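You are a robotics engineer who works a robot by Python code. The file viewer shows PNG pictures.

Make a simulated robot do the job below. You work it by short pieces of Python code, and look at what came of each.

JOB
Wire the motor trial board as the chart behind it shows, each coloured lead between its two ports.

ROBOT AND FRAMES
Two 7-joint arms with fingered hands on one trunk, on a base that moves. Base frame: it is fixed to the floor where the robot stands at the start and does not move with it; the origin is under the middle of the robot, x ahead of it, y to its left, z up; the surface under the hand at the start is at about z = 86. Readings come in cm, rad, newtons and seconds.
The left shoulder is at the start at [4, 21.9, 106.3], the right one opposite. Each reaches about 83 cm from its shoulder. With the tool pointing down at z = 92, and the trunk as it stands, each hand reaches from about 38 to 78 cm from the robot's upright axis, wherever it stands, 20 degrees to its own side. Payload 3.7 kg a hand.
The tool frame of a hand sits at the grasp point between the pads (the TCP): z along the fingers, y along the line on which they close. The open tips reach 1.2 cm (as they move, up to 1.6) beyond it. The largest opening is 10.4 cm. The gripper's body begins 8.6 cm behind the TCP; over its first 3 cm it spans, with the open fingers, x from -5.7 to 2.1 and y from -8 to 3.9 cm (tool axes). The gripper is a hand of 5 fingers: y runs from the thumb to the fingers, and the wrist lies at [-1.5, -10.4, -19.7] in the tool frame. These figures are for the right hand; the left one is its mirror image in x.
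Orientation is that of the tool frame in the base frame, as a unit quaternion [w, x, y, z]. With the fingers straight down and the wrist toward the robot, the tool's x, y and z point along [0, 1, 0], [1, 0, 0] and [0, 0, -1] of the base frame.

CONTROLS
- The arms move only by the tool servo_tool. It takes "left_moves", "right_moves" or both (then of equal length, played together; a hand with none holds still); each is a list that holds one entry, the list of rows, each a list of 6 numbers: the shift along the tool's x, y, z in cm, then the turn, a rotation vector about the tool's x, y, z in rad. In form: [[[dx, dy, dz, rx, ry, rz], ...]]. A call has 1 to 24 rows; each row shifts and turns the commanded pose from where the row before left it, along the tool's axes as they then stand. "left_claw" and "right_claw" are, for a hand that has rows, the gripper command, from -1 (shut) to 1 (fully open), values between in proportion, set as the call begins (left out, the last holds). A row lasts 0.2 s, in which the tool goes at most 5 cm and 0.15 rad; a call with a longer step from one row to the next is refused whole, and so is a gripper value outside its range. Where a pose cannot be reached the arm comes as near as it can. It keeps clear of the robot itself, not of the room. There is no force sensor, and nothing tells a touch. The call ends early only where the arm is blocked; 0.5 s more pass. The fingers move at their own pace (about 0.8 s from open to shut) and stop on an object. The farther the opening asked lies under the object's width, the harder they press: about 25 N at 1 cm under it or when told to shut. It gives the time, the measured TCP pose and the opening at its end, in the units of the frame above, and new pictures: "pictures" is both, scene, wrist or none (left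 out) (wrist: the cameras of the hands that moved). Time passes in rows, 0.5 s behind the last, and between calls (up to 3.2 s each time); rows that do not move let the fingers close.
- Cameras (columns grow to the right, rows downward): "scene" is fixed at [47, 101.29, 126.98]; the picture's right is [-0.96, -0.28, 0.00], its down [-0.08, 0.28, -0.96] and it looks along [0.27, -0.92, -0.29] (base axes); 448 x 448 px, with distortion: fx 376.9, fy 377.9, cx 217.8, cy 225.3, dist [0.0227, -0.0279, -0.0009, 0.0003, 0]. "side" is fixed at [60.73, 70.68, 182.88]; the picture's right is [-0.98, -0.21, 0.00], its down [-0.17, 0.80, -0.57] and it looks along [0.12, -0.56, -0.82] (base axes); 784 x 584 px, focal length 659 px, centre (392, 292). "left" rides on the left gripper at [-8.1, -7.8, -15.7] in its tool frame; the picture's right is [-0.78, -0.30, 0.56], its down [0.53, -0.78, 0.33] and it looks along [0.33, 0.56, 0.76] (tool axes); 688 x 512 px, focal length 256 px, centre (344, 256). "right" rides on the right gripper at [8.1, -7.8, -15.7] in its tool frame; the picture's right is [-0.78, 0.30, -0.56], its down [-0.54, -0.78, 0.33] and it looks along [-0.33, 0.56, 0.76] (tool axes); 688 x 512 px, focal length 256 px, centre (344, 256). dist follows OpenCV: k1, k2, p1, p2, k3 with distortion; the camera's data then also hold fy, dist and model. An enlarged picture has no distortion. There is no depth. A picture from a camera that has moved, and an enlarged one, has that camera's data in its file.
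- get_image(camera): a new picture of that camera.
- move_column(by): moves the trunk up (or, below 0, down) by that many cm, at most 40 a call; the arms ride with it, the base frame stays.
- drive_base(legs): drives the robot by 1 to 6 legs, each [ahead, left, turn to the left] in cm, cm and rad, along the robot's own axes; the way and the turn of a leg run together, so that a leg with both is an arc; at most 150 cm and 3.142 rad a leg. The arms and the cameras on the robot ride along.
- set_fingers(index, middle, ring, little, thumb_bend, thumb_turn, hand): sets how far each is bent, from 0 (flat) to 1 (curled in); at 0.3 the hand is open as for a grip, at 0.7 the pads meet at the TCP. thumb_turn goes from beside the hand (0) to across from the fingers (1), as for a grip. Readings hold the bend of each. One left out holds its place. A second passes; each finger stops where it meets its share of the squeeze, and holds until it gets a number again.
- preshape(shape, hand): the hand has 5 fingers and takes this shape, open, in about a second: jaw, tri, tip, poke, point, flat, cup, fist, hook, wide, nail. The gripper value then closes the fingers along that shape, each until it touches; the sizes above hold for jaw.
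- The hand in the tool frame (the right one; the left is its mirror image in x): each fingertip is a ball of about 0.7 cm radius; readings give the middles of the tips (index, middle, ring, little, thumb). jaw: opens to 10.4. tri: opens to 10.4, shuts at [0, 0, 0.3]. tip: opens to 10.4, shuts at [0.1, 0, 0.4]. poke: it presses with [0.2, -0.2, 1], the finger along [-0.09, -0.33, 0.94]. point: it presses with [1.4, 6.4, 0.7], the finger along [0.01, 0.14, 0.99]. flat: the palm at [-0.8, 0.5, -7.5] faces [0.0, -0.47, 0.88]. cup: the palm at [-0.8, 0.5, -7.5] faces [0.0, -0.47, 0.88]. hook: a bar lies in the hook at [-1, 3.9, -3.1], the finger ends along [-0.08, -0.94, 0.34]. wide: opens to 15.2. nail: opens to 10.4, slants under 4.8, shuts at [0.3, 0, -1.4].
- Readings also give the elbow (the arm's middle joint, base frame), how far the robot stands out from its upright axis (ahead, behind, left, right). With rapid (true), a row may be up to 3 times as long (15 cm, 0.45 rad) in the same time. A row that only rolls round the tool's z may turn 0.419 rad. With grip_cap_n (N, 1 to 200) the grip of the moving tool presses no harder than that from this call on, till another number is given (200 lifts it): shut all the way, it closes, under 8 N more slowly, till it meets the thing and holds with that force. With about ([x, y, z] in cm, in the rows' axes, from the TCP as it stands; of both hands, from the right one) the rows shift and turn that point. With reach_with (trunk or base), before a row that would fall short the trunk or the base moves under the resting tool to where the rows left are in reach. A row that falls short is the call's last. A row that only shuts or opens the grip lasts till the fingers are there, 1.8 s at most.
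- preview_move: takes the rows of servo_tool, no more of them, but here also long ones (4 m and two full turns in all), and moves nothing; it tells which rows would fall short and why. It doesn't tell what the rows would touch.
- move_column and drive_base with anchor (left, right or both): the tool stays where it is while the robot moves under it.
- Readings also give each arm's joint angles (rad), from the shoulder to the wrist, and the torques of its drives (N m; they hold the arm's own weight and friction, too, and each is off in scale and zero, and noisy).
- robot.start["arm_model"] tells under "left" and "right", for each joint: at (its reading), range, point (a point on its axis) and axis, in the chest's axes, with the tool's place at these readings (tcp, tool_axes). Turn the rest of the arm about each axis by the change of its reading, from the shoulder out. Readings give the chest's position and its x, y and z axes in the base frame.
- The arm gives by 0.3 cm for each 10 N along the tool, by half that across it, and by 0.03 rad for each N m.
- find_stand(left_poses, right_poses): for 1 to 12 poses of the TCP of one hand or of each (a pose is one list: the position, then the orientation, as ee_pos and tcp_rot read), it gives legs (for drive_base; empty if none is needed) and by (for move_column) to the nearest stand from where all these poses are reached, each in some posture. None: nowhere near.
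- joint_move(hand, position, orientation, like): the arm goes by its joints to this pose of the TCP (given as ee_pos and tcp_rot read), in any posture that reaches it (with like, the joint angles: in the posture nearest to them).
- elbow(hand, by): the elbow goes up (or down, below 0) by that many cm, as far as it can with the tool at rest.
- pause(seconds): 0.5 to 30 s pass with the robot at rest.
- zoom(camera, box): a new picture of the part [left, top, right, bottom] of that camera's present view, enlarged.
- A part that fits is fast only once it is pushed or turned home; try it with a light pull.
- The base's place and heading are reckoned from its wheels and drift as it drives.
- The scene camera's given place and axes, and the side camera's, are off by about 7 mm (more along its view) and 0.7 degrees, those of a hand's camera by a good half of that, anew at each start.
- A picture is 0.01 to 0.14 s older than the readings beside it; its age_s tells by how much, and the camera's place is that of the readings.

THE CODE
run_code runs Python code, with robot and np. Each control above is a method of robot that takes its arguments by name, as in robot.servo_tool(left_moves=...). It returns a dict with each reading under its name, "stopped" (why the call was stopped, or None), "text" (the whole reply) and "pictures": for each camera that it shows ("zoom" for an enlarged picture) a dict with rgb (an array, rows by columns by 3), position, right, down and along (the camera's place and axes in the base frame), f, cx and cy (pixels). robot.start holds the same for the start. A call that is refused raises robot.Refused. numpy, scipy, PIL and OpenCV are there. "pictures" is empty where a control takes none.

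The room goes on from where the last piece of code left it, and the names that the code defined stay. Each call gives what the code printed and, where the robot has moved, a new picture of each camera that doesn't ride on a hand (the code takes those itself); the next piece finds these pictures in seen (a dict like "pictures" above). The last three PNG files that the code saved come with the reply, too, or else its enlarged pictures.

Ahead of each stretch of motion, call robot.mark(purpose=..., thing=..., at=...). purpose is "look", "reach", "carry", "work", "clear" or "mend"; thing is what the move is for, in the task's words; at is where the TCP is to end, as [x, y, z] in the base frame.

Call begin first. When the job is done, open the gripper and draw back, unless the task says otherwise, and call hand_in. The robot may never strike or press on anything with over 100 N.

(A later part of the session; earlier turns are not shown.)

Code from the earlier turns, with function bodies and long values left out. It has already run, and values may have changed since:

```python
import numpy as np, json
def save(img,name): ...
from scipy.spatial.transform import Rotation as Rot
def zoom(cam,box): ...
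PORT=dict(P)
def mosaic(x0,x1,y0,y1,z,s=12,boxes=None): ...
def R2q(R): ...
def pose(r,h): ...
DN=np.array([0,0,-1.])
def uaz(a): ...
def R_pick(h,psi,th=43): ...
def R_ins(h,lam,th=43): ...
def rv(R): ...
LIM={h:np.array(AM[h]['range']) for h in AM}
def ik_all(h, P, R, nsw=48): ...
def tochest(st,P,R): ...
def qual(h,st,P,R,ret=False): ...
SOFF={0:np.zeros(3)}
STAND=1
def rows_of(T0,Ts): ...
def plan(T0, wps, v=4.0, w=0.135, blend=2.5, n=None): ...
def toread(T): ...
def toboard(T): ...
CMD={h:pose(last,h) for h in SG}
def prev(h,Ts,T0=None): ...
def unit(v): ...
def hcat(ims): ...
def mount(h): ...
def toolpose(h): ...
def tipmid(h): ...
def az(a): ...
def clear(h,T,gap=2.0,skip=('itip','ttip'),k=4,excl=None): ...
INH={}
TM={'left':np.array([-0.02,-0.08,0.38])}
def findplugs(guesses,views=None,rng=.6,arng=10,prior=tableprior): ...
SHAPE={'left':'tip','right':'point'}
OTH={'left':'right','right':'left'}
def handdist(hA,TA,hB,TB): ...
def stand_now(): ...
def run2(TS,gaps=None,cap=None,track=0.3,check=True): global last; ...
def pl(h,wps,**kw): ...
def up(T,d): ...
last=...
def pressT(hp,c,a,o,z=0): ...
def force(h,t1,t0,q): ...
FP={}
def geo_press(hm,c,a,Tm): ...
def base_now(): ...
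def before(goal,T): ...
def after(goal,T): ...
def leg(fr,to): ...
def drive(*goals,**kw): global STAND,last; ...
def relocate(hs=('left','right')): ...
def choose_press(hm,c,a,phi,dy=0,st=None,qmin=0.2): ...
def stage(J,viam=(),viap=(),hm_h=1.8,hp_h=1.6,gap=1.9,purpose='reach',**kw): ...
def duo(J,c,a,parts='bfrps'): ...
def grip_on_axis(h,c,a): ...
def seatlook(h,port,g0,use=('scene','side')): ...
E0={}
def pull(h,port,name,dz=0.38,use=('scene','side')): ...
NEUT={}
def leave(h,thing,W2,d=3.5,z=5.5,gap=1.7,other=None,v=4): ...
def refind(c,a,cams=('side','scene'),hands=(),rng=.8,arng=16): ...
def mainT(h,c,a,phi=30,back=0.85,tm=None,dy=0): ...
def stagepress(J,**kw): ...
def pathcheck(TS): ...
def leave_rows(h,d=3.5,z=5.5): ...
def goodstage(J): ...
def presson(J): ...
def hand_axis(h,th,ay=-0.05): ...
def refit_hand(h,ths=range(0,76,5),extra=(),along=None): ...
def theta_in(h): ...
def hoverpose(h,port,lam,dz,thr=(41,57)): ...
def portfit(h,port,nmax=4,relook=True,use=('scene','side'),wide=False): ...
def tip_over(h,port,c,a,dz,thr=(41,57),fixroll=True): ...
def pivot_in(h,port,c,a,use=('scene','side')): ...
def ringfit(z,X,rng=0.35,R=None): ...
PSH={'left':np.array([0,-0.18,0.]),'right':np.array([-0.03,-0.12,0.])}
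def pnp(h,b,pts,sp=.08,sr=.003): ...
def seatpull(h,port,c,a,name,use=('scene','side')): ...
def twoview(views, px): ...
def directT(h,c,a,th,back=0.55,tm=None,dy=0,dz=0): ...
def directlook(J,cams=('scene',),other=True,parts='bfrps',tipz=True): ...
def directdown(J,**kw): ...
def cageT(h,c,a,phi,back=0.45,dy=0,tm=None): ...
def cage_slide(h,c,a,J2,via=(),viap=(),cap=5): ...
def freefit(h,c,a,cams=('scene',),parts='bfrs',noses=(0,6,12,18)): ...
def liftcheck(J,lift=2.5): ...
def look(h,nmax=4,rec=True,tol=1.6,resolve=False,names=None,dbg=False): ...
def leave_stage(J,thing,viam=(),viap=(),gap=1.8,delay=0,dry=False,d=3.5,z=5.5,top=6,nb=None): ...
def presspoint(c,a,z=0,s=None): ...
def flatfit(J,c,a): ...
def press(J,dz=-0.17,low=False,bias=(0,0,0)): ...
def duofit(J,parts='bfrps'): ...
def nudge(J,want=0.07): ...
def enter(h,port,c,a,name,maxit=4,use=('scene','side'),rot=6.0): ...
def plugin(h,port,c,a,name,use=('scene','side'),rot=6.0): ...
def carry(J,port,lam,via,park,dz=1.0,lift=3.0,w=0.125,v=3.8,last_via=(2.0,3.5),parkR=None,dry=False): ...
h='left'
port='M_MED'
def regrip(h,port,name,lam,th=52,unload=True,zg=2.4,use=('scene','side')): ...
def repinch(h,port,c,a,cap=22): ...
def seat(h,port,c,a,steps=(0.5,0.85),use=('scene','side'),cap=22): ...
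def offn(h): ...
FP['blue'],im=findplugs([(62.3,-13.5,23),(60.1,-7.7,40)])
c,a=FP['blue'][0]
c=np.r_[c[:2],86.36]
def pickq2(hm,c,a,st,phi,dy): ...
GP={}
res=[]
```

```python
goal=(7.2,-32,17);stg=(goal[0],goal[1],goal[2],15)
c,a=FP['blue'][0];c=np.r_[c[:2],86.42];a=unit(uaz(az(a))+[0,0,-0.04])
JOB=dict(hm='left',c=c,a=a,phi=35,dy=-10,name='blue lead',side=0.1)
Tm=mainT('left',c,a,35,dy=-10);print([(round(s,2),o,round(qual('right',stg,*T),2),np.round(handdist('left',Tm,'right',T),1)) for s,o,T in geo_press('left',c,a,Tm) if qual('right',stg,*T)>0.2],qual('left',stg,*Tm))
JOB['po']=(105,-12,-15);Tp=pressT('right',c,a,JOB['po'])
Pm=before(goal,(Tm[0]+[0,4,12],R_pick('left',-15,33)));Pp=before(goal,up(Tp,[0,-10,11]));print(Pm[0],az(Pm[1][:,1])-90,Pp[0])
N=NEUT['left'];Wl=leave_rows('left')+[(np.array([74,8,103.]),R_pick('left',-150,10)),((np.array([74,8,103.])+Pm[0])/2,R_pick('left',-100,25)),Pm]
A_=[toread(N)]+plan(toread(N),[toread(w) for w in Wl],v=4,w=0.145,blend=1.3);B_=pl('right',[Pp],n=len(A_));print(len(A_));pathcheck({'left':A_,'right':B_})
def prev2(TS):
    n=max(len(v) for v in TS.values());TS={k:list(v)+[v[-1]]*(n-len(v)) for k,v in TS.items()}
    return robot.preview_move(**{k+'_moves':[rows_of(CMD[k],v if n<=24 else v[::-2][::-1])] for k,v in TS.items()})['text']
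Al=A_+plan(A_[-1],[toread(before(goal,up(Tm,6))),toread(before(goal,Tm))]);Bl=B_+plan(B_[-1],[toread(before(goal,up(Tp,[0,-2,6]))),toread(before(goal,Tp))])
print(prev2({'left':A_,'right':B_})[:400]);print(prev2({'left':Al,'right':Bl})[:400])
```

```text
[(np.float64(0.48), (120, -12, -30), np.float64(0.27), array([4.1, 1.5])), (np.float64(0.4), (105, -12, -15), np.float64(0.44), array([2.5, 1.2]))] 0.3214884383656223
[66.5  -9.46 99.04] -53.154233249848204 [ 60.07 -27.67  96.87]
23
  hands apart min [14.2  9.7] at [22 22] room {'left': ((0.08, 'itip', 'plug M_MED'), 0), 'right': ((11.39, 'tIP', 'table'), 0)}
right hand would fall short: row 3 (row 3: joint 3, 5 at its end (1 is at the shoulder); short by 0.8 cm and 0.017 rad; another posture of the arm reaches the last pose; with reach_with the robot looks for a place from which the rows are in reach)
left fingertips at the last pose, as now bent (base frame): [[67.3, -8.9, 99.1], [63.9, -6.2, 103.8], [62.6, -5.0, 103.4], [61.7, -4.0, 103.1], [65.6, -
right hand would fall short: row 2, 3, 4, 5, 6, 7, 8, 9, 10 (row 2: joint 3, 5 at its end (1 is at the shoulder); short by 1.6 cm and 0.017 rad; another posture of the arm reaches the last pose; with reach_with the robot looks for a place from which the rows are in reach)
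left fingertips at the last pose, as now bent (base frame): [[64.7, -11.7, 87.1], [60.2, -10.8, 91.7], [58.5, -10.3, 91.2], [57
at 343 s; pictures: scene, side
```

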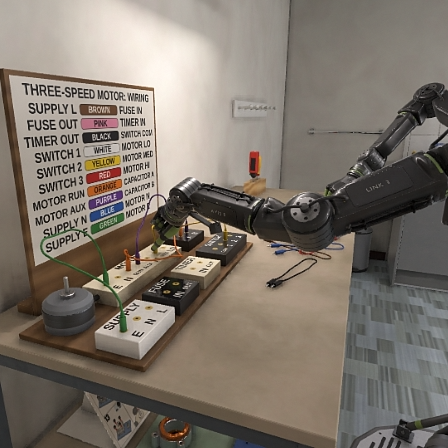

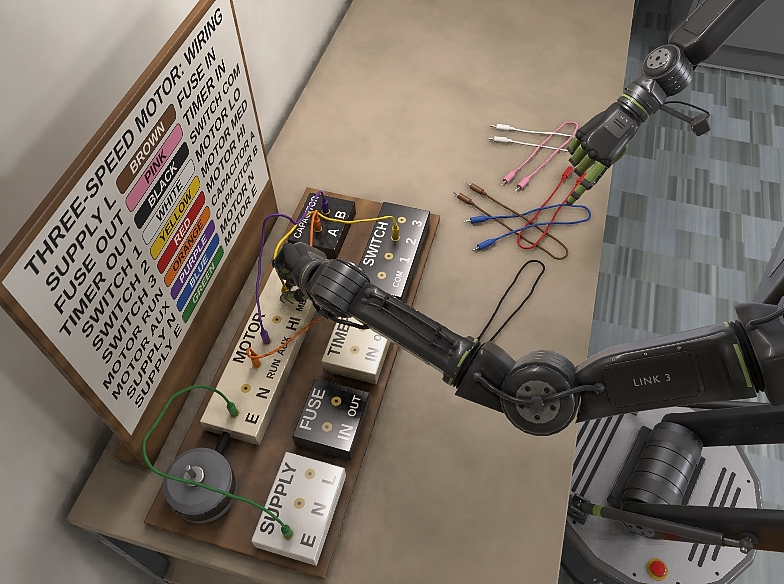

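```python
def sols(h,st,T,n=24,mmin=0.05):
    Pc,Rc_=tochest(st,*T);Q,EL,d=ik_all(h,Pc,Rc_,n);m=np.minimum(Q-LIM[h][:,0],LIM[h][:,1]-Q).min(1)
    for q,e,mm in zip(Q,EL,m):
        if mm>mmin: print('   ',q.round(2),'elbow',(e+[0,0,106.26+st[3]]).round(0),'%.2f'%mm)
print('Pp');sols('right',stand_now(),Pp);print('Tp');sols('right',stg,Tp)
Tp2=pressT('right',c,a,(120,-12,-30));print('Tp2');sols('right',stg,Tp2)
print('Tm');sols('left',stg,Tm);print(last['right_elbow'],prev2({'left':A_})[:200])
```

```text
Pp
    [ 1.65  0.67 -1.97  1.24  2.64 -0.77 -1.63] elbow [ 30. -40. 122.] 0.22
    [ 1.46  0.71 -1.63  1.24  2.32 -0.87 -1.46] elbow [ 29. -41. 118.] 0.55
    [ 1.27  0.69 -1.3   1.24  2.04 -1.   -1.35] elbow [ 29. -41. 114.] 0.82
    [ 1.1   0.63 -0.97  1.24  1.8  -1.15 -1.29] elbow [ 28. -39. 110.] 0.86
    [ 0.97  0.53 -0.69  1.24  1.58 -1.3  -1.27] elbow [ 28. -37. 107.] 0.70
    [ 0.89  0.41 -0.43  1.24  1.38 -1.46 -1.28] elbow [ 28. -34. 104.] 0.55
    [ 0.84  0.27 -0.2   1.24  1.17 -1.61 -1.33] elbow [ 28. -30. 102.] 0.40
    [ 0.83  0.12  0.02  1.24  0.95 -1.75 -1.41] elbow [ 28. -26. 101.] 0.26
    [ 0.85 -0.03  0.24  1.24  0.72 -1.86 -1.52] elbow [ 29. -22. 102.] 0.14
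    [ 0.9  -0.16  0.46  1.24  0.46 -1.95 -1.65] elbow [ 30. -18. 103.] 0.06
    [ 1.83 -0.33  2.35  1.24 -1.31 -1.51 -2.57] elbow [ 34. -13. 128.] 0.07
    [ 1.8   0.59 -2.28  1.24 -0.13  0.72  1.29] elbow [ 31. -38. 126.] 0.29
    [ 1.65  0.67 -1.97  1.24 -0.5   0.77  1.51] elbow [ 30. -40. 122.] 0.60
    [ 1.46  0.71 -1.63  1.24 -0.83  0.87  1.68] elbow [ 29. -41. 118.] 0.93
    [ 1.27  0.69 -1.3   1.24 -1.1   1.    1.79] elbow [ 29. -41. 114.] 1.01
    [ 1.1   0.63 -0.97  1.24 -1.34  1.15  1.85] elbow [ 28. -39. 110.] 0.86
    [ 0.97  0.53 -0.69  1.24 -1.56  1.3   1.87] elbow [ 28. -37. 107.] 0.70
    [ 0.89  0.41 -0.43  1.24 -1.76  1.46  1.86] elbow [ 28. -34. 104.] 0.55
    [ 0.84  0.27 -0.2   1.24 -1.97  1.61  1.81] elbow [ 28. -30. 102.] 0.40
    [ 0.83  0.12  0.02  1.24 -2.19  1.75  1.73] elbow [ 28. -26. 101.] 0.26
    [ 0.85 -0.03  0.24  1.24 -2.42  1.86  1.63] elbow [ 29. -22. 102.] 0.14
    [ 0.9  -0.16  0.46  1.24 -2.68  1.95  1.49] elbow [ 30. -18. 103.] 0.06
    [ 1.83 -0.33  2.35  1.24  1.83  1.51  0.57] elbow [ 34. -13. 128.] 0.07
Tp
    [ 1.34  0.31 -1.82  0.79  2.59 -0.75 -1.74] elbow [ 34. -30. 114.] 0.27
    [ 1.23  0.32 -1.54  0.79  2.27 -0.82 -1.63] elbow [ 33. -30. 111.] 0.59
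    [ 1.13  0.3  -1.27  0.79  1.99 -0.91 -1.56] elbow [ 32. -30. 109.] 0.71
    [ 1.04  0.26 -1.    0.79  1.72 -1.01 -1.52] elbow [ 31. -29. 107.] 0.66
    [ 0.96  0.2  -0.74  0.79  1.48 -1.11 -1.52] elbow [ 30. -27. 105.] 0.60
    [ 0.91  0.12 -0.48  0.79  1.25 -1.22 -1.54] elbow [ 30. -25. 103.] 0.52
    [ 0.87  0.03 -0.24  0.79  1.03 -1.31 -1.59] elbow [ 29. -22. 102.] 0.43
    [ 0.86 -0.07  0.    0.79  0.8  -1.39 -1.65] elbow [ 29. -20. 102.] 0.33
    [ 0.87 -0.16  0.25  0.79  0.57 -1.46 -1.73] elbow [ 29. -17. 103.] 0.24
    [ 0.91 -0.26  0.5   0.79  0.34 -1.51 -1.83] elbow [ 29. -15. 104.] 0.15
    [ 0.97 -0.33  0.76  0.79  0.1  -1.53 -1.93] elbow [ 30. -13. 105.] 0.07
    [ 1.53 -0.32  2.44  0.79 -1.28 -1.2  -2.42] elbow [ 34. -13. 119.] 0.08
    [ 1.51  0.22 -2.35  0.79  0.16  0.71  1.1 ] elbow [ 35. -27. 118.] 0.22
    [ 1.43  0.27 -2.09  0.79 -0.2   0.71  1.26] elbow [ 34. -29. 116.] 0.48
    [ 1.34  0.31 -1.82  0.79 -0.55  0.75  1.4 ] elbow [ 34. -30. 114.] 0.71
    [ 1.23  0.32 -1.54  0.79 -0.87  0.82  1.51] elbow [ 33. -30. 111.] 0.72
    [ 1.13  0.3  -1.27  0.79 -1.16  0.91  1.59] elbow [ 32. -30. 109.] 0.71
    [ 1.04  0.26 -1.    0.79 -1.42  1.01  1.62] elbow [ 31. -29. 107.] 0.66
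    [ 0.96  0.2  -0.74  0.79 -1.66  1.11  1.62] elbow [ 30. -27. 105.] 0.60
    [ 0.91  0.12 -0.48  0.79 -1.89  1.22  1.6 ] elbow [ 30. -25. 103.] 0.52
    [ 0.87  0.03 -0.24  0.79 -2.12  1.31  1.56] elbow [ 29. -22. 102.] 0.43
    [ 0.86 -0.07  0.    0.79 -2.34  1.39  1.49] elbow [ 29. -20. 102.] 0.33
    [ 0.87 -0.16  0.25  0.79 -2.57  1.46  1.41] elbow [ 29. -17. 103.] 0.24
    [ 0.91 -0.26  0.5   0.79 -2.8   1.51  1.31] elbow [ 29. -15. 104.] 0.06
    [ 1.53 -0.32  2.44  0.79  1.86  1.2   0.73] elbow [ 34. -13. 119.] 0.08
Tp2
    [ 1.31  0.24 -1.82  0.62  2.76 -0.89 -2.25] elbow [ 34. -28. 113.] 0.10
    [ 1.23  0.25 -1.55  0.62  2.46 -0.93 -2.16] elbow [ 33. -28. 111.] 0.40
    [ 1.15  0.24 -1.28  0.62  2.17 -0.99 -2.09] elbow [ 33. -28. 109.] 0.59
    [ 1.08  0.21 -1.01  0.62  1.9  -1.07 -2.05] elbow [ 32. -27. 107.] 0.59
    [ 1.02  0.16 -0.75  0.62  1.64 -1.15 -2.03] elbow [ 31. -26. 106.] 0.56
    [ 0.97  0.1  -0.49  0.62  1.4  -1.23 -2.04] elbow [ 31. -24. 105.] 0.50
    [ 0.95  0.02 -0.24  0.62  1.16 -1.31 -2.06] elbow [ 31. -22. 104.] 0.43
    [ 0.94 -0.05  0.01  0.62  0.92 -1.38 -2.11] elbow [ 31. -20. 104.] 0.35
    [ 0.95 -0.13  0.26  0.62  0.68 -1.44 -2.17] elbow [ 31. -18. 105.] 0.27
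    [ 0.98 -0.2   0.52  0.62  0.44 -1.48 -2.24] elbow [ 31. -17. 105.] 0.20
    [ 1.02 -0.26  0.78  0.62  0.19 -1.51 -2.31] elbow [ 31. -15. 106.] 0.14
    [ 1.09 -0.31  1.04  0.62 -0.05 -1.52 -2.4 ] elbow [ 32. -14. 108.] 0.09
    [ 1.16 -0.34  1.32  0.62 -0.29 -1.5  -2.48] elbow [ 32. -13. 110.] 0.06
    [ 1.24 -0.35  1.6   0.62 -0.54 -1.47 -2.55] elbow [ 33. -13. 111.] 0.05
    [ 1.33 -0.34  1.87  0.62 -0.78 -1.42 -2.62] elbow [ 33. -13. 113.] 0.07
    [ 1.4  -0.3   2.15  0.62 -1.01 -1.35 -2.67] elbow [ 34. -14. 115.] 0.10
    [ 1.46 -0.25  2.41  0.62 -1.25 -1.28 -2.71] elbow [ 35. -15. 116.] 0.15
    [ 1.45  0.17 -2.34  0.62  0.25  0.88  0.68] elbow [ 35. -26. 116.] 0.22
    [ 1.38  0.22 -2.08  0.62 -0.07  0.87  0.78] elbow [ 34. -27. 114.] 0.48
    [ 1.31  0.24 -1.82  0.62 -0.38  0.89  0.89] elbow [ 34. -28. 113.] 0.59
    [ 1.23  0.25 -1.55  0.62 -0.68  0.93  0.98] elbow [ 33. -28. 111.] 0.59
    [ 1.15  0.24 -1.28  0.62 -0.97  0.99  1.05] elbow [ 33. -28. 109.] 0.59
    [ 1.08  0.21 -1.01  0.62 -1.24  1.07  1.09] elbow [ 32. -27. 107.] 0.59
    [ 1.02  0.16 -0.75  0.62 -1.5   1.15  1.11] elbow [ 31. -26. 106.] 0.56
    [ 0.97  0.1  -0.49  0.62 -1.74  1.23  1.1 ] elbow [ 31. -24. 105.] 0.50
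    [ 0.95  0.02 -0.24  0.62 -1.99  1.31  1.08] elbow [ 31. -22. 104.] 0.43
    [ 0.94 -0.05  0.01  0.62 -2.22  1.38  1.03] elbow [ 31. -20. 104.] 0.35
    [ 0.95 -0.13  0.26  0.62 -2.46  1.44  0.98] elbow [ 31. -18. 105.] 0.27
    [ 0.98 -0.2   0.52  0.62 -2.7   1.48  0.91] elbow [ 31. -17. 105.] 0.16
    [ 1.24 -0.35  1.6   0.62  2.61  1.47  0.59] elbow [ 33. -13. 111.] 0.05
    [ 1.33 -0.34  1.87  0.62  2.37  1.42  0.52] elbow [ 33. -13. 113.] 0.07
    [ 1.4  -0.3   2.15  0.62  2.13  1.35  0.47] elbow [ 34. -14. 115.] 0.10
    [ 1.46 -0.25  2.41  0.62  1.89  1.28  0.43] elbow [ 35. -15. 116.] 0.15
Tm
    [ 0.58 -0.33 -0.6   1.16 -0.78 -1.69  2.22] elbow [21. 11. 97.] 0.07
    [ 0.67 -0.22 -0.8   1.16 -0.54 -1.78  2.34] elbow [24. 13. 98.] 0.18
    [ 0.78 -0.14 -1.    1.16 -0.29 -1.84  2.48] elbow [ 26.  16. 100.] 0.17
    [ 0.9  -0.07 -1.21  1.16 -0.03 -1.86  2.63] elbow [ 29.  18. 102.] 0.15
    [ 1.03 -0.04 -1.42  1.16  0.22 -1.85  2.79] elbow [ 31.  19. 105.] 0.16
    [ 1.17 -0.03 -1.64  1.16  0.48 -1.8   2.93] elbow [ 33.  19. 109.] 0.07
    [ 0.58 -0.33 -0.6   1.16  2.36  1.69 -0.92] elbow [21. 11. 97.] 0.07
    [ 0.67 -0.22 -0.8   1.16  2.6   1.78 -0.8 ] elbow [24. 13. 98.] 0.18
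    [ 1.17 -0.03 -1.64  1.16 -2.67  1.8  -0.21] elbow [ 33.  19. 109.] 0.20
    [ 1.31 -0.06 -1.86  1.16 -2.43  1.71 -0.09] elbow [ 34.  18. 113.] 0.29
    [ 1.44 -0.11 -2.07  1.16 -2.2   1.6   0.01] elbow [ 35.  17. 116.] 0.29
    [ 1.55 -0.19 -2.28  1.16 -1.99  1.48  0.09] elbow [ 35.  14. 119.] 0.21
    [ 1.65 -0.29 -2.48  1.16 -1.78  1.33  0.13] elbow [ 34.  12. 122.] 0.09
[17.62, -43.41, 131.48] every row is in reach
left fingertips at the last pose, as now bent (base frame): [[67.3, -8.9, 99.1], [63.9, -6.2, 103.8], [62.6, -5.0, 103.4], [61.7, -4.0, 103.1], [65.6, -9.9, 99.1]]
at 343 s; pictures: scene, side
```

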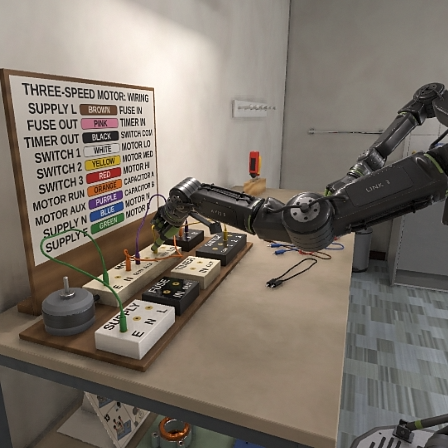

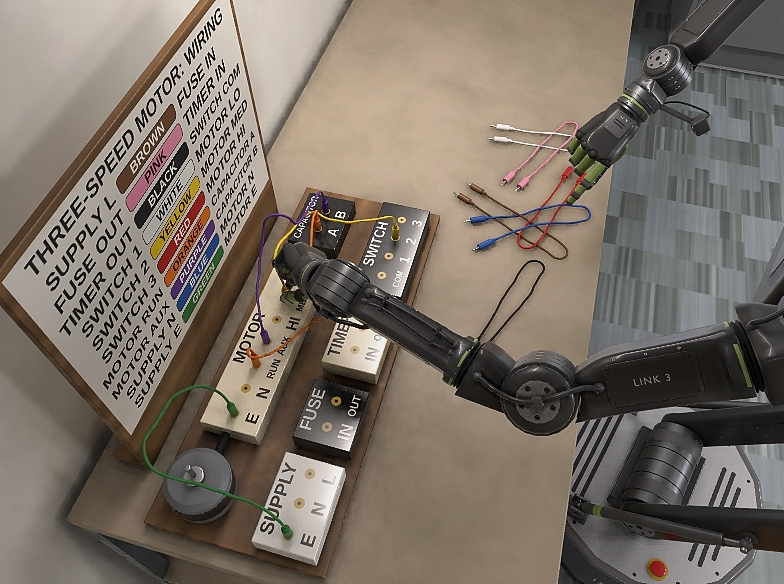

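```python
t=prev2({'left':Al});print(t[:200])
if t.startswith('every'):
    Wl=leave_rows('left')+[(np.array([73,10,103.]),R_pick('left',-140,12))]
    A_=[toread(N)]+plan(toread(N),[toread(w) for w in Wl],v=4,w=0.14,blend=1.3)
    robot.mark(purpose='clear',thing='yellow lead',at=Wl[-1][0].tolist())
    if run2({'left':A_},gaps={'left':1.6},cap=20):
        Pr=toread(up(Pp,[0,-2,4]));robot.mark(purpose='reach',thing='blue lead',at=after(goal,Pp)[0].tolist())
        last=robot.joint_move(hand='right',position=[float(v) for v in Pr[0]],orientation=R2q(Pr[1]),like=[1.35,0.7,-1.45,1.24,-0.95,0.93,1.73])
        print(last['clock'],last['stopped'],last['right_ee_pos'],last['right_joint angles'],last['chest position'])
        for k in CMD: CMD[k]=pose(last,k)
```

```text
left hand would fall short: row 14, 15 (row 14: the arm would meet the other arm; short by 1.3 cm and 0.052 rad; the last pose is in reach with the trunk moved by -10.0 cm; with reach_with the robot l
at 343 s; pictures: scene, side
```

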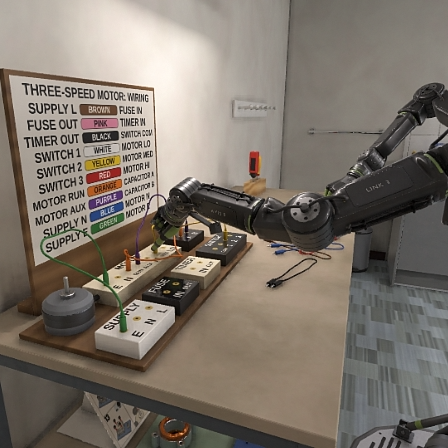

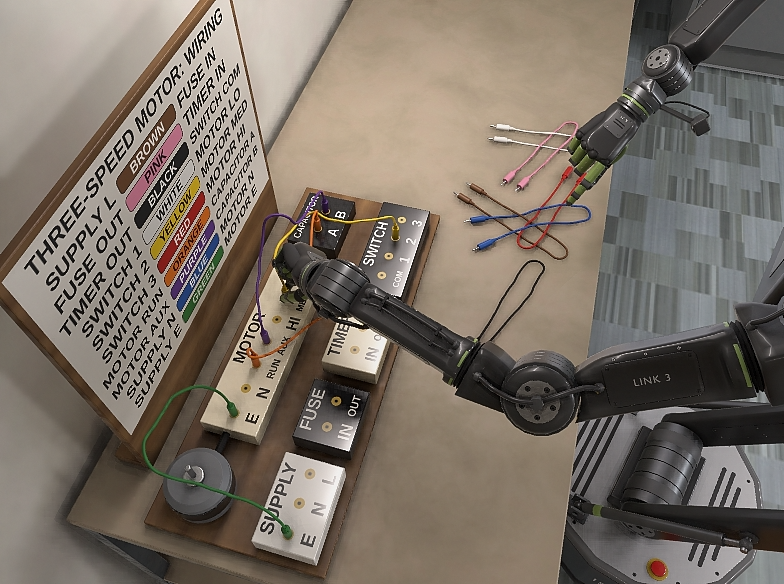

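```python
import inspect
print(JOB,goal)
for k in ['Tm','Tp','Pm','Pp','N']: print(k,globals()[k][0],az(globals()[k][1][:,2]))
print(FP)
print(base_now(),stand_now(),SHAPE)
print(toboard(CMD['left'])[0],toboard(CMD['right'])[0])
print(last['left_joint angles'],last['right_joint angles'])
print(LIM)
s=robot.get_image(camera='side')['pictures']['side']['rgb'];sc=robot.get_image(camera='scene')['pictures']['scene']['rgb']
save(hcat([s,sc]),'a.png')
save(mosaic(38,100,-50,65,86.3,9),'b.png')
```

```text
{'hm': 'left', 'c': array([ 62.25, -13.45,  86.42]), 'a': array([ 0.93,  0.38, -0.04]), 'phi': 35, 'dy': -10, 'name': 'blue lead', 'side': 0.1, 'po': (105, -12, -15)} (7.2, -32, 17)
Tm [ 61.47 -13.64  87.04] 12.18597151105337
Tp [ 67.66 -17.94  85.87] 54.39473875532804
Pm [66.5  -9.46 99.04] -53.15423324984821
Pp [ 60.07 -27.67  96.87] 16.240505505479835
N [90.85 13.84 92.33] 9.999999999999988
{'orange': [(array([49.68, 30.86, 86.31]), array([-0.45, -0.9 , -0.02])), (array([47.15, 32.52, 86.43]), array([-0.66, -0.75, -0.03]))], 'green': [(array([66.6 , 32.84, 86.34]), array([ 0.97, -0.24, -0.01])), (array([65.74, 29.73, 86.34]), array([ 0.97, -0.23, -0.01]))], 'yellow': [(array([46.43,  1.72, 86.31]), array([-0.1 , -0.99, -0.01])), (array([43.25,  2.06, 86.32]), array([-0.11, -0.99, -0.01]))], 'blue': [(array([ 62.25, -13.45,  86.37]), array([ 0.93,  0.38, -0.04])), (array([60.12, -7.7 , 86.41]), array([ 0.76,  0.65, -0.08]))], 'brown': [(array([ 65.49, -18.26,  86.34]), array([ 0.87, -0.49, -0.01])), (array([ 63.51, -21.31,  86.32]), array([ 0.87, -0.49, -0.02]))], 'white': [(array([ 60.54, -36.01,  86.38]), array([1.  , 0.09, 0.02])), (array([ 60.52, -39.8 ,  86.44]), array([1.  , 0.05, 0.03]))], 'black': [(array([59.  , 14.5 , 86.35]), array([0.34, 0.94, 0.  ])), (array([56.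  , 15.5 , 86.35]), array([0.34, 0.94, 0.  ]))], 'red': [(array([ 46.1 , -29.5 ,  86.35]), array([-0.34, -0.94,  0.  ])), (array([ 43.  , -28.3 ,  86.35]), array([-0.34, -0.94,  0.  ]))], 'pink': [(array([ 57.5 , -26.  ,  86.35]), array([0.42, 0.91, 0.  ])), (array([ 54.5 , -25.  ,  86.35]), array([0.42, 0.91, 0.  ]))]}
(np.float64(10.012765370217526), np.float64(6.490025111339921), np.float64(-21.15423324984821)) (np.float64(10.34), np.float64(5.92), -20.94701073816257, np.float64(14.959999999999994)) {'left': 'tip', 'right': 'point'}
[90.85 13.84 92.71] [ 45.35 -17.99  95.71]
[1.0, 0.562, -0.578, 0.84, 1.147, -0.845, -1.389] [2.1, 0.778, -2.562, 2.128, -2.779, -0.038, -2.281]
{'left': array([[-1.15,  2.97],
       [-0.4 ,  2.57],
       [-2.57,  2.57],
       [ 0.03,  2.51],
       [-2.86,  2.86],
       [-2.01,  2.01],
       [-3.  ,  3.  ]]), 'right': array([[-1.15,  2.97],
       [-0.4 ,  2.57],
       [-2.57,  2.57],
       [ 0.03,  2.51],
       [-2.86,  2.86],
       [-2.01,  2.01],
       [-3.  ,  3.  ]])}
at 343 s; pictures: a.png, b.png
```

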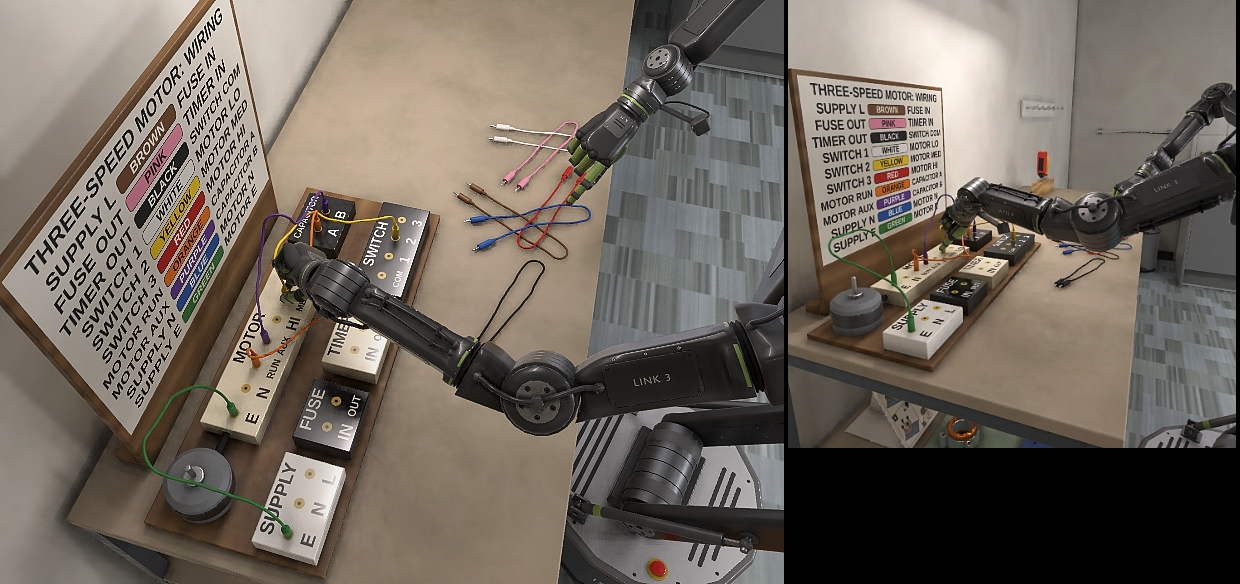

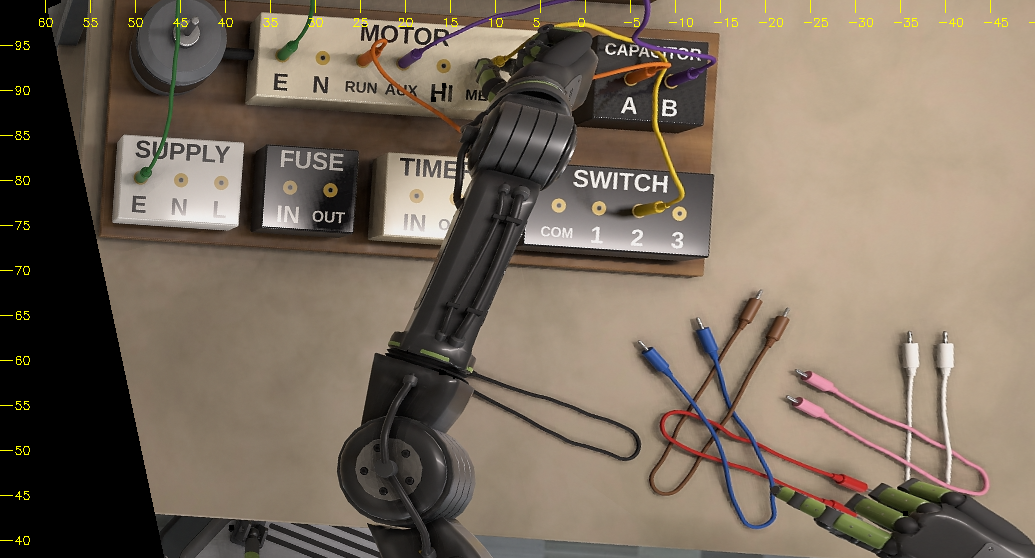

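```python
h='left'
W2=[(np.array([72,8,103.]),R_pick('left',-135,12))]
W=leave_rows(h)+W2
TS={h:[toread(NEUT[h])]+plan(toread(NEUT[h]),[toread(w) for w in W],v=4,blend=1.2)}
print(len(TS[h]));pathcheck(TS);print(prev(h,TS[h]))
print('after',after(goal,W2[0])[0],'right after',after(goal,up(Pp,[0,-2,4]))[0],Tp[0])
print(np.degrees(rv(after(goal,Pp)[1]@Tp[1].T)))
st=(goal[0]+0.35,goal[1],goal[2],15)
for dz in (15,10,5,0):
    st=(goal[0]+0.35,goal[1],goal[2],dz);print(dz,qual('left',st,*Tm),qual('right',st,*Tp),qual('left',st,*up(Tm,22)))
sols('right',stand_now(),up(Pp,[0,-2,4]))
```

```text
13
  hands apart min [31.1 30.6] at [ 7 12] room {'left': ((0.08, 'itip', 'plug M_MED'), 0)}
every row is in reach
left fingertips at the last pose, as now bent (base frame): [[72.2, 7.5, 102.8], [73.0, 9.9, 108.8], [74.1, 11.4, 109.0], [74.9, 12.4, 109.3], [70.9, 9.1, 103.0]]
after [ 55.01   7.48 103.  ] right after [ 68.9  -29.51 100.87] [ 67.66 -17.94  85.87]
[ 0. -0. -0.]
15 0.3281366573222662 0.4750927138132208 0.3131323524744119
10 0.3266381227927418 0.6001936818988203 0.3243171258985214
5 0.31226653817119115 0.6781764387772121 0.31539112961888893
0 0.3314761270003835 0.7187324181634392 0.28863892430366117
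    [ 1.74  0.69 -2.    1.21  2.69 -0.86 -1.63] elbow [ 29. -41. 125.] 0.18
    [ 1.56  0.72 -1.67  1.21  2.37 -0.95 -1.47] elbow [ 29. -41. 121.] 0.49
    [ 1.37  0.71 -1.32  1.21  2.1  -1.07 -1.35] elbow [ 29. -41. 117.] 0.76
    [ 1.2   0.66 -1.    1.21  1.86 -1.21 -1.29] elbow [ 29. -40. 113.] 0.80
    [ 1.07  0.56 -0.7   1.21  1.64 -1.36 -1.26] elbow [ 29. -38. 109.] 0.65
    [ 0.98  0.44 -0.44  1.21  1.43 -1.51 -1.26] elbow [ 29. -35. 107.] 0.49
    [ 0.93  0.3  -0.2   1.21  1.22 -1.66 -1.3 ] elbow [ 29. -31. 105.] 0.35
    [ 0.92  0.16  0.02  1.21  0.99 -1.8  -1.37] elbow [ 30. -27. 104.] 0.21
    [ 0.94  0.02  0.24  1.21  0.75 -1.92 -1.47] elbow [ 31. -23. 104.] 0.09
    [ 1.89 -0.29  2.31  1.21 -1.35 -1.57 -2.51] elbow [ 34. -14. 130.] 0.11
    [ 1.89  0.61 -2.31  1.21 -0.11  0.81  1.32] elbow [ 30. -39. 128.] 0.25
    [ 1.74  0.69 -2.    1.21 -0.46  0.86  1.51] elbow [ 29. -41. 125.] 0.56
    [ 1.56  0.72 -1.67  1.21 -0.77  0.95  1.68] elbow [ 29. -41. 121.] 0.90
    [ 1.37  0.71 -1.32  1.21 -1.04  1.07  1.79] elbow [ 29. -41. 117.] 0.94
    [ 1.2   0.66 -1.    1.21 -1.28  1.21  1.85] elbow [ 29. -40. 113.] 0.80
    [ 1.07  0.56 -0.7   1.21 -1.5   1.36  1.88] elbow [ 29. -38. 109.] 0.65
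    [ 0.98  0.44 -0.44  1.21 -1.71  1.51  1.88] elbow [ 29. -35. 107.] 0.49
    [ 0.93  0.3  -0.2   1.21 -1.92  1.66  1.84] elbow [ 29. -31. 105.] 0.35
    [ 0.92  0.16  0.02  1.21 -2.15  1.8   1.77] elbow [ 30. -27. 104.] 0.21
    [ 0.94  0.02  0.24  1.21 -2.39  1.92  1.67] elbow [ 31. -23. 104.] 0.09
    [ 1.89 -0.29  2.31  1.21  1.79  1.57  0.63] elbow [ 34. -14. 130.] 0.11
at 343 s; pictures: scene, side
```

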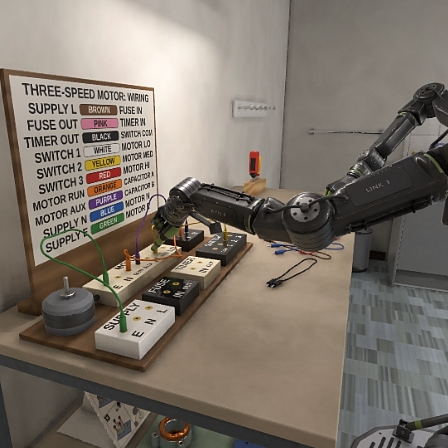

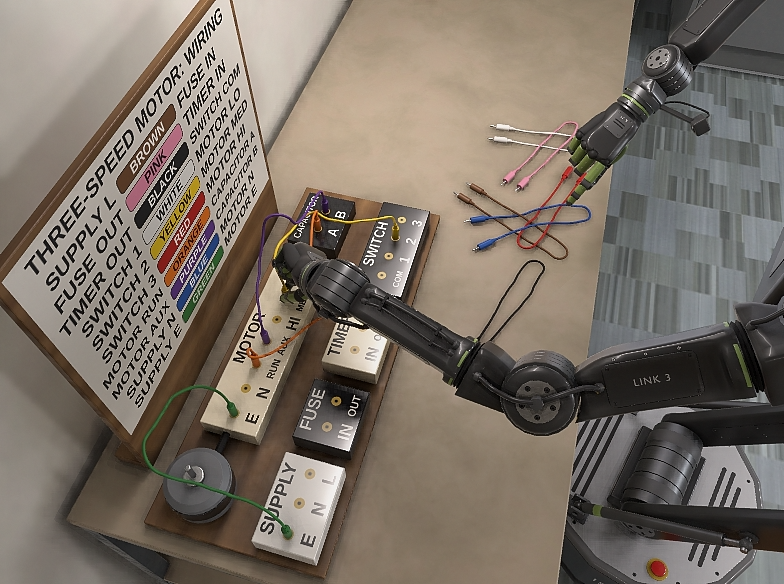

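```python
a=robot.get_image(camera='left')['pictures']['left']['rgb']
b=zoom('scene',[110,170,260,320])['rgb']
save(hcat([a,b]),'a.png')
```

```text
at 343 s; pictures: a.png
```

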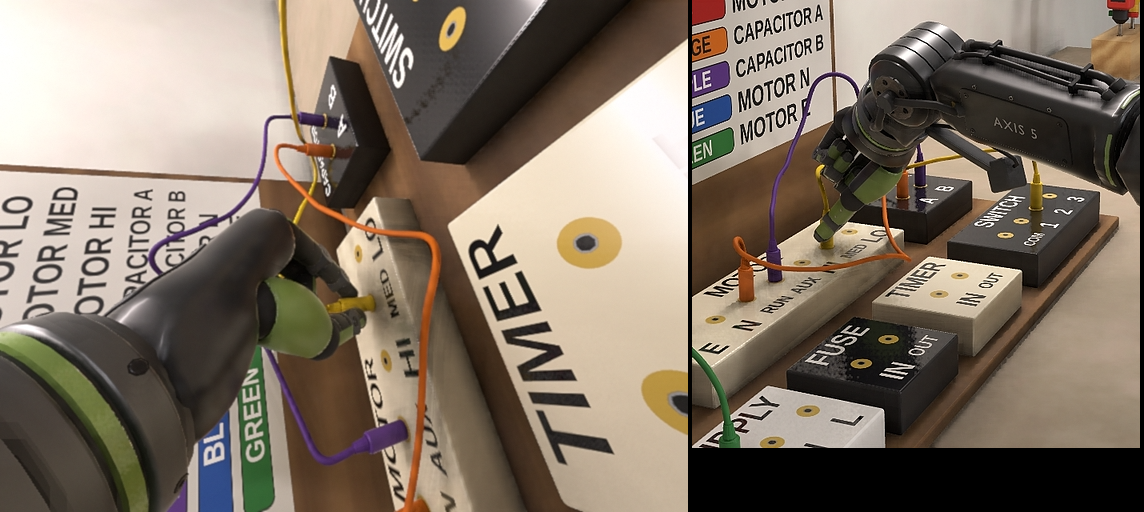

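```python
ok=leave('left','yellow lead',W2,gap=1.6)
if ok:
    T=toread(up(Pp,[0,-1,3]))
    robot.mark(purpose='reach',thing='blue lead',at=Tp[0].tolist())
    qq=Rot.from_matrix(T[1]).as_quat();qq=[qq[3],*qq[:3]]
    try:
        last=robot.joint_move(hand='right',position=T[0].tolist(),orientation=[float(x) for x in qq],like=[1.35,0.7,-1.35,1.22,-1.02,1.05,1.78])
        print(last['stopped'],last['clock'],last['right_joint angles'],last['chest position'])
        for k in ('left','right'): CMD[k]=pose(last,k)
        print(toboard(CMD['right'])[0],toboard(CMD['left'])[0])
    except robot.Refused as e: print('refused',e)
```

```text
left t 345.7 at [ 71.77   8.44 103.19] err [-0.    0.22  0.04] [-0.16  0.27  0.03] gap 1.64 q [ 0.94  0.69 -0.46  1.53  1.16 -1.48  0.08] chest z 121.02
None 351.5 [1.37, 0.712, -1.344, 1.244, -1.042, 1.035, 1.801] [10.35, 5.98, 120.86]
[ 60.09 -28.69  99.87] [ 72.04   8.21 103.06]
at 352 s; pictures: scene, side
```

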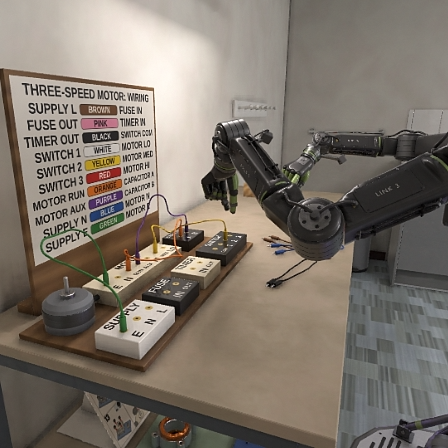

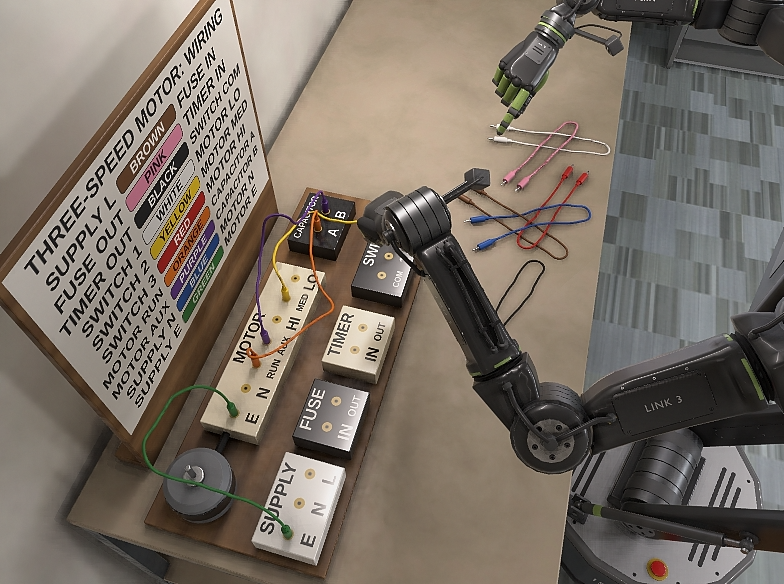

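```python
robot.mark(purpose='reach',thing='blue lead',at=Tm[0].tolist())
ok=drive(goal)
print(base_now())
relocate()
print(base_now(),stand_now(),SOFF[STAND])
save(hcat([robot.get_image(camera=k)['pictures'][k]['rgb'] for k in ('left','right')]),'a.png')
```

```text
legs [[ -1.4  -39.28   0.67]]
t 354.2 stopped None [7.82, -31.07, 0.318]
(np.float64(7.797897116582756), np.float64(-30.89893530865921), np.float64(17.92148837807393))
rings 11 matched 10.7 turn 0.5 shift [-0.25 -0.5 ]
rms 1.98 N 64
left [-0.16 -0.17 -0.09] [ 0.07 -0.18 -0.36] +- [0.02 0.03 0.03]
right [-0.19 -0.29 -0.18] [ 0.02 -0.22  0.28] +- [0.06 0.07 0.06]
GZ -0.15 [0. 0. 0.] +- [0.02 0.   0.   0.  ] stand [ 0.   -0.69] 0.12 last e [-0.01  0.01 -0.01] [ 0.07 -0.01 -0.02]
(np.float64(7.874404202058361), np.float64(-31.839277854849712), np.float64(18.337134023144518)) (np.float64(7.94), np.float64(-31.4), 18.342545122395194, np.float64(14.61999999999999)) [ 0.   -0.69  0.  ]
at 354 s; pictures: scene, side, a.png
```

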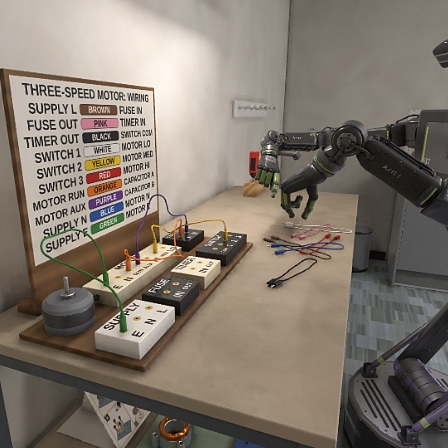

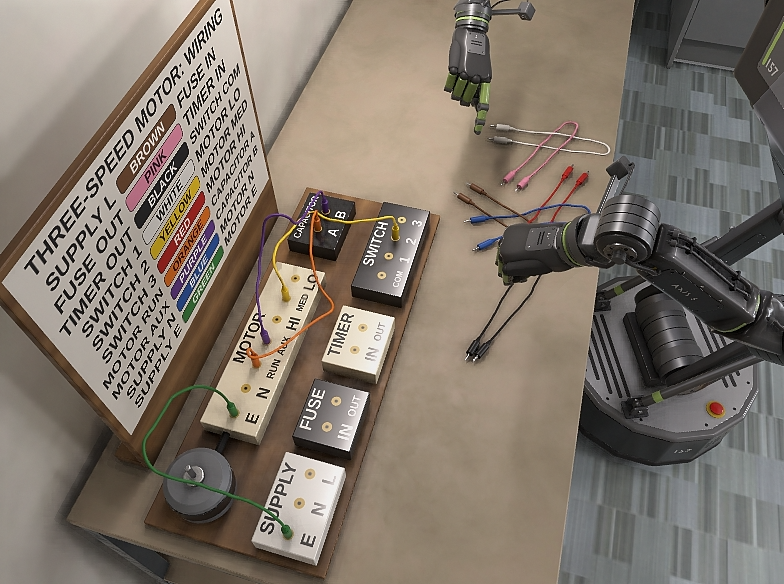

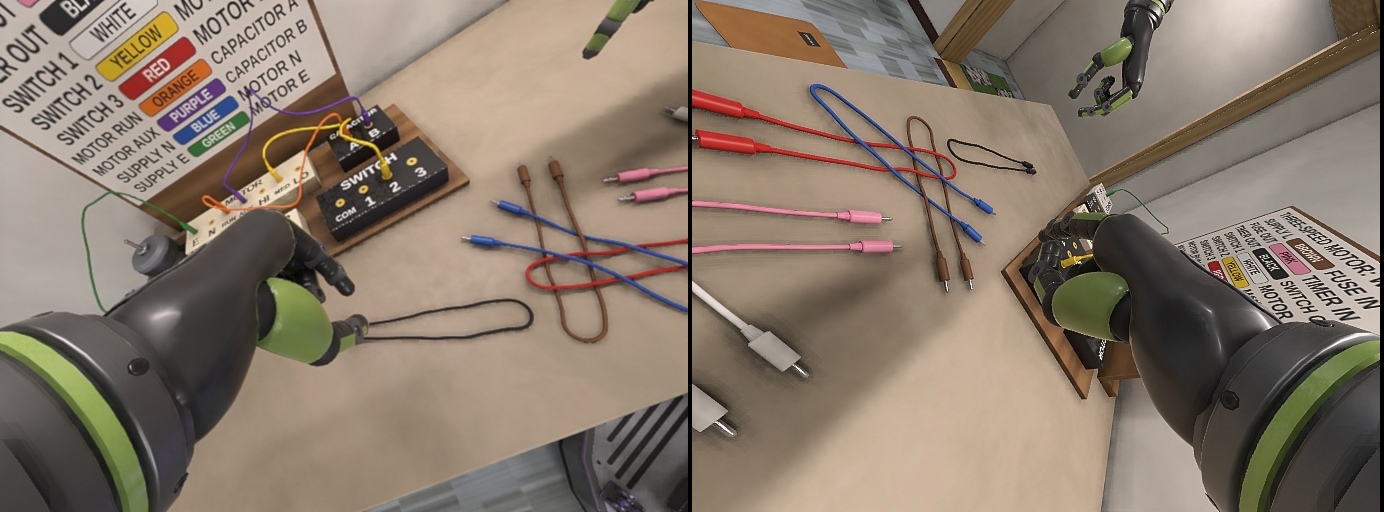

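```python
J=JOB
c,a,im=refind(J['c'],J['a'],hands=('left','right'))
save(im,'a.png')
for k in ('left','right'):
    T=toolpose(k);print(k,T[0],T[0]+T[1]@mount(k)[0])
Tm=mainT('left',c,a,J['phi'],dy=J['dy']);Tp=pressT('right',c,a,J['po'])
print(clear('left',Tm,1.5),clear('right',Tp),handdist('left',Tm,'right',Tp))
print('cam',Tp[0]+Tp[1]@mount('right')[0],Tm[0]+Tm[1]@mount('left')[0])
choose_press('left',c,a,35,-10)
back=-Tp[1][:,1]*[1,1,0]*2
W={'left':[up(Tm,6),up(Tm,1.8)],'right':[up(Tp,back+[0,0,7]),up(Tp,1.6)]}
n=max(len(pl(k,w)) for k,w in W.items());TS={k:pl(k,w,n=n) for k,w in W.items()};print(n);pathcheck(TS);print(prev2(TS))
```

```text
look left 6 -> 6 shift [-0.03  0.09 -0.01] [ 0.1  -0.05 -0.2 ] rms 0.87
look right 1 -> 1 shift [-0.01 -0.1   0.06] [ 0.11 -0.05 -0.02] rms 0.35
plug [ 62.27 -13.48  86.33] 21.8 -0.05 [0.56 0.66 0.89 0.79]
left [ 54.15   8.88 102.92] [ 46.05   5.11 120.17]
right [ 68.48 -27.19  99.9 ] [ 60.35 -40.97 111.11]
[(1.34, 'lPIP', 'table'), (1.42, 'iDIP', 'table'), (1.65, 'tIP', 'table'), (1.95, 'rPIP', 'table')] [(1.53, 'tIP', 'table'), (1.85, 'iDIP', 'table'), (1.86, 'tnail', 'table'), (2.2, 'mDIP', 'table')] (np.float64(2.6587580257032615), np.float64(1.2594339266344525))
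cam [ 59.14 -31.51  97.08] [ 60.6  -21.68 104.72]
main q 0.30 [(np.float64(0.87), (120, -12, -30), np.float64(0.44), np.float64(0.48)), (np.float64(0.85), (105, -12, -15), np.float64(0.58), np.float64(0.41)), (np.float64(0.58), (105, -12, 0), np.float64(0.1), np.float64(0.53))]
17
  hands apart min [2.7 0.8] at [16 15] room {'left': ((3.14, 'lPIP', 'table'), 16), 'right': ((3.13, 'tIP', 'table'), 16)}
every row is in reach
left fingertips at the last pose, as now bent (base frame): [[61.5, -11.5, 88.6], [58.2, -14.1, 92.2], [56.5, -14.8, 91.9], [55.3, -15.1, 91.9], [62.0, -14.5, 88.6]]
right fingertips at the last pose, as now bent (base frame): [[64.4, -11.9, 88.4], [67.6, -19.3, 93.0], [69.0, -19.3, 93.9], [70.1, -19.2, 94.6], [64.6, -15.6, 90.2]]
at 354 s; pictures: scene, side, a.png
```

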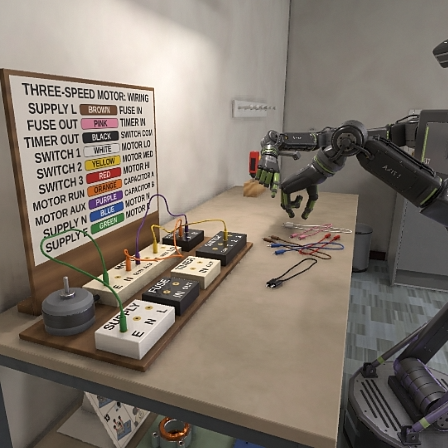

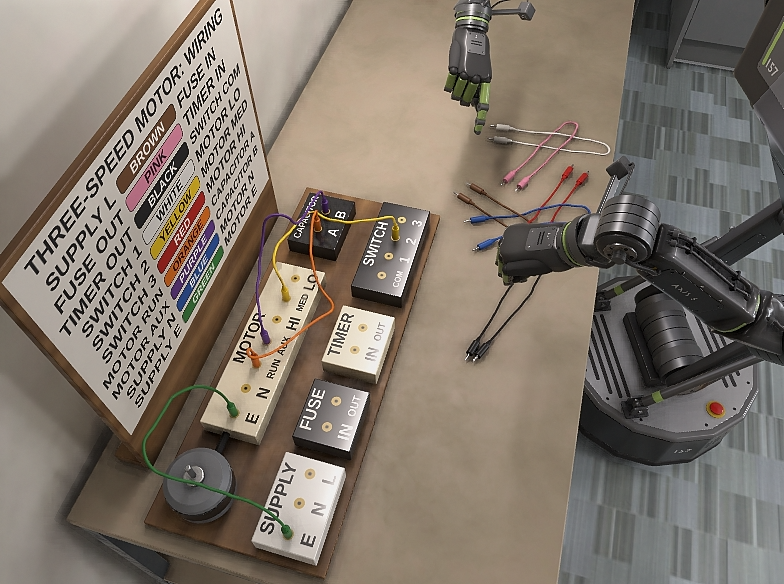

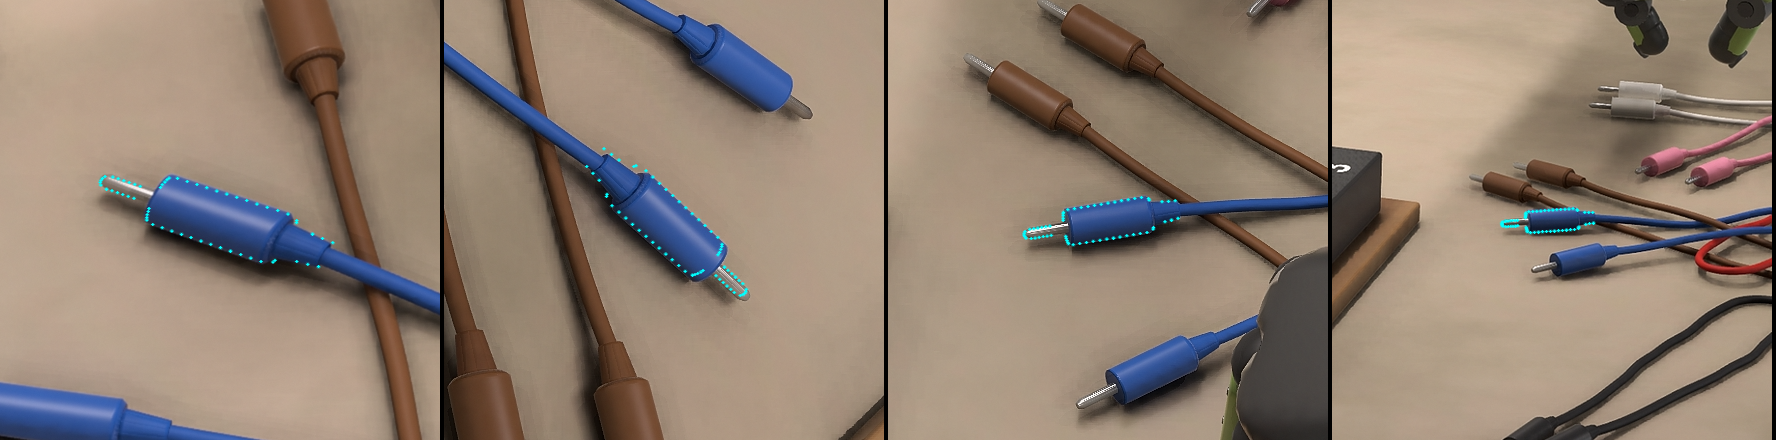

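```python
J['c'],J['a']=c,a
J['c'][2]=86.37
ok=stage(J,gap=1.6)
if ok and goodstage(J): presson(J)
```

```text
left t 358.7 at [ 61.47 -12.69  88.91] err [ 0.04  0.27 -0.08] [ 0.11  0.06 -0.06] gap 1.64 q [ 0.78 -0.13 -1.    1.25 -0.3  -1.9   2.42] chest z 120.93
right t 358.7 at [ 67.8  -17.34  87.34] err [ 0.17 -0.05 -0.29] [-0.11  0.36  0.23] gap 9.6 q [ 1.19  0.41 -1.39  0.96 -1.09  0.84  1.69] chest z 120.93
look right 0 -> 0 shift [-0.03 -0.12  0.  ] [0. 0. 0.] rms 0.00
look left 9 -> 9 shift [-0.06 -0.14  0.02] [-0.16 -0.11 -0.39] rms 0.59
left [ 62.27 -13.41  86.37] 19.9 [0.51]
right [ 62.34 -13.67  86.37] 22.8 [0.79]
left t 359.9 at [ 61.49 -12.91  87.33] err [ 0.1  -0.07  0.  ] [ 0.23 -0.11 -0.09] gap 1.64 q [ 0.83 -0.08 -1.11  1.24 -0.18 -1.88  2.52] chest z 120.85
right t 359.9 at [ 67.67 -17.03  86.  ] err [-0.1   0.12 -0.1 ] [0.38 0.27 0.02] gap 0.01 q [ 1.16  0.4  -1.38  0.94 -1.09  0.82  1.65] chest z 120.85
look right 0 -> 0 shift [-0.03 -0.12  0.  ] [0. 0. 0.] rms 0.00
look left 8 -> 8 shift [-0.14 -0.    0.01] [-0.09 -0.02 -0.45] rms 0.72
plug [ 62.33 -13.71  86.72] az 21.5 [0.77] | axis - tips [ 0.1  -0.21  0.04] along 0.54 yaw 11.0 presser [0.15 0.47 0.77]
at 360 s; pictures: scene, side, a.png
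```

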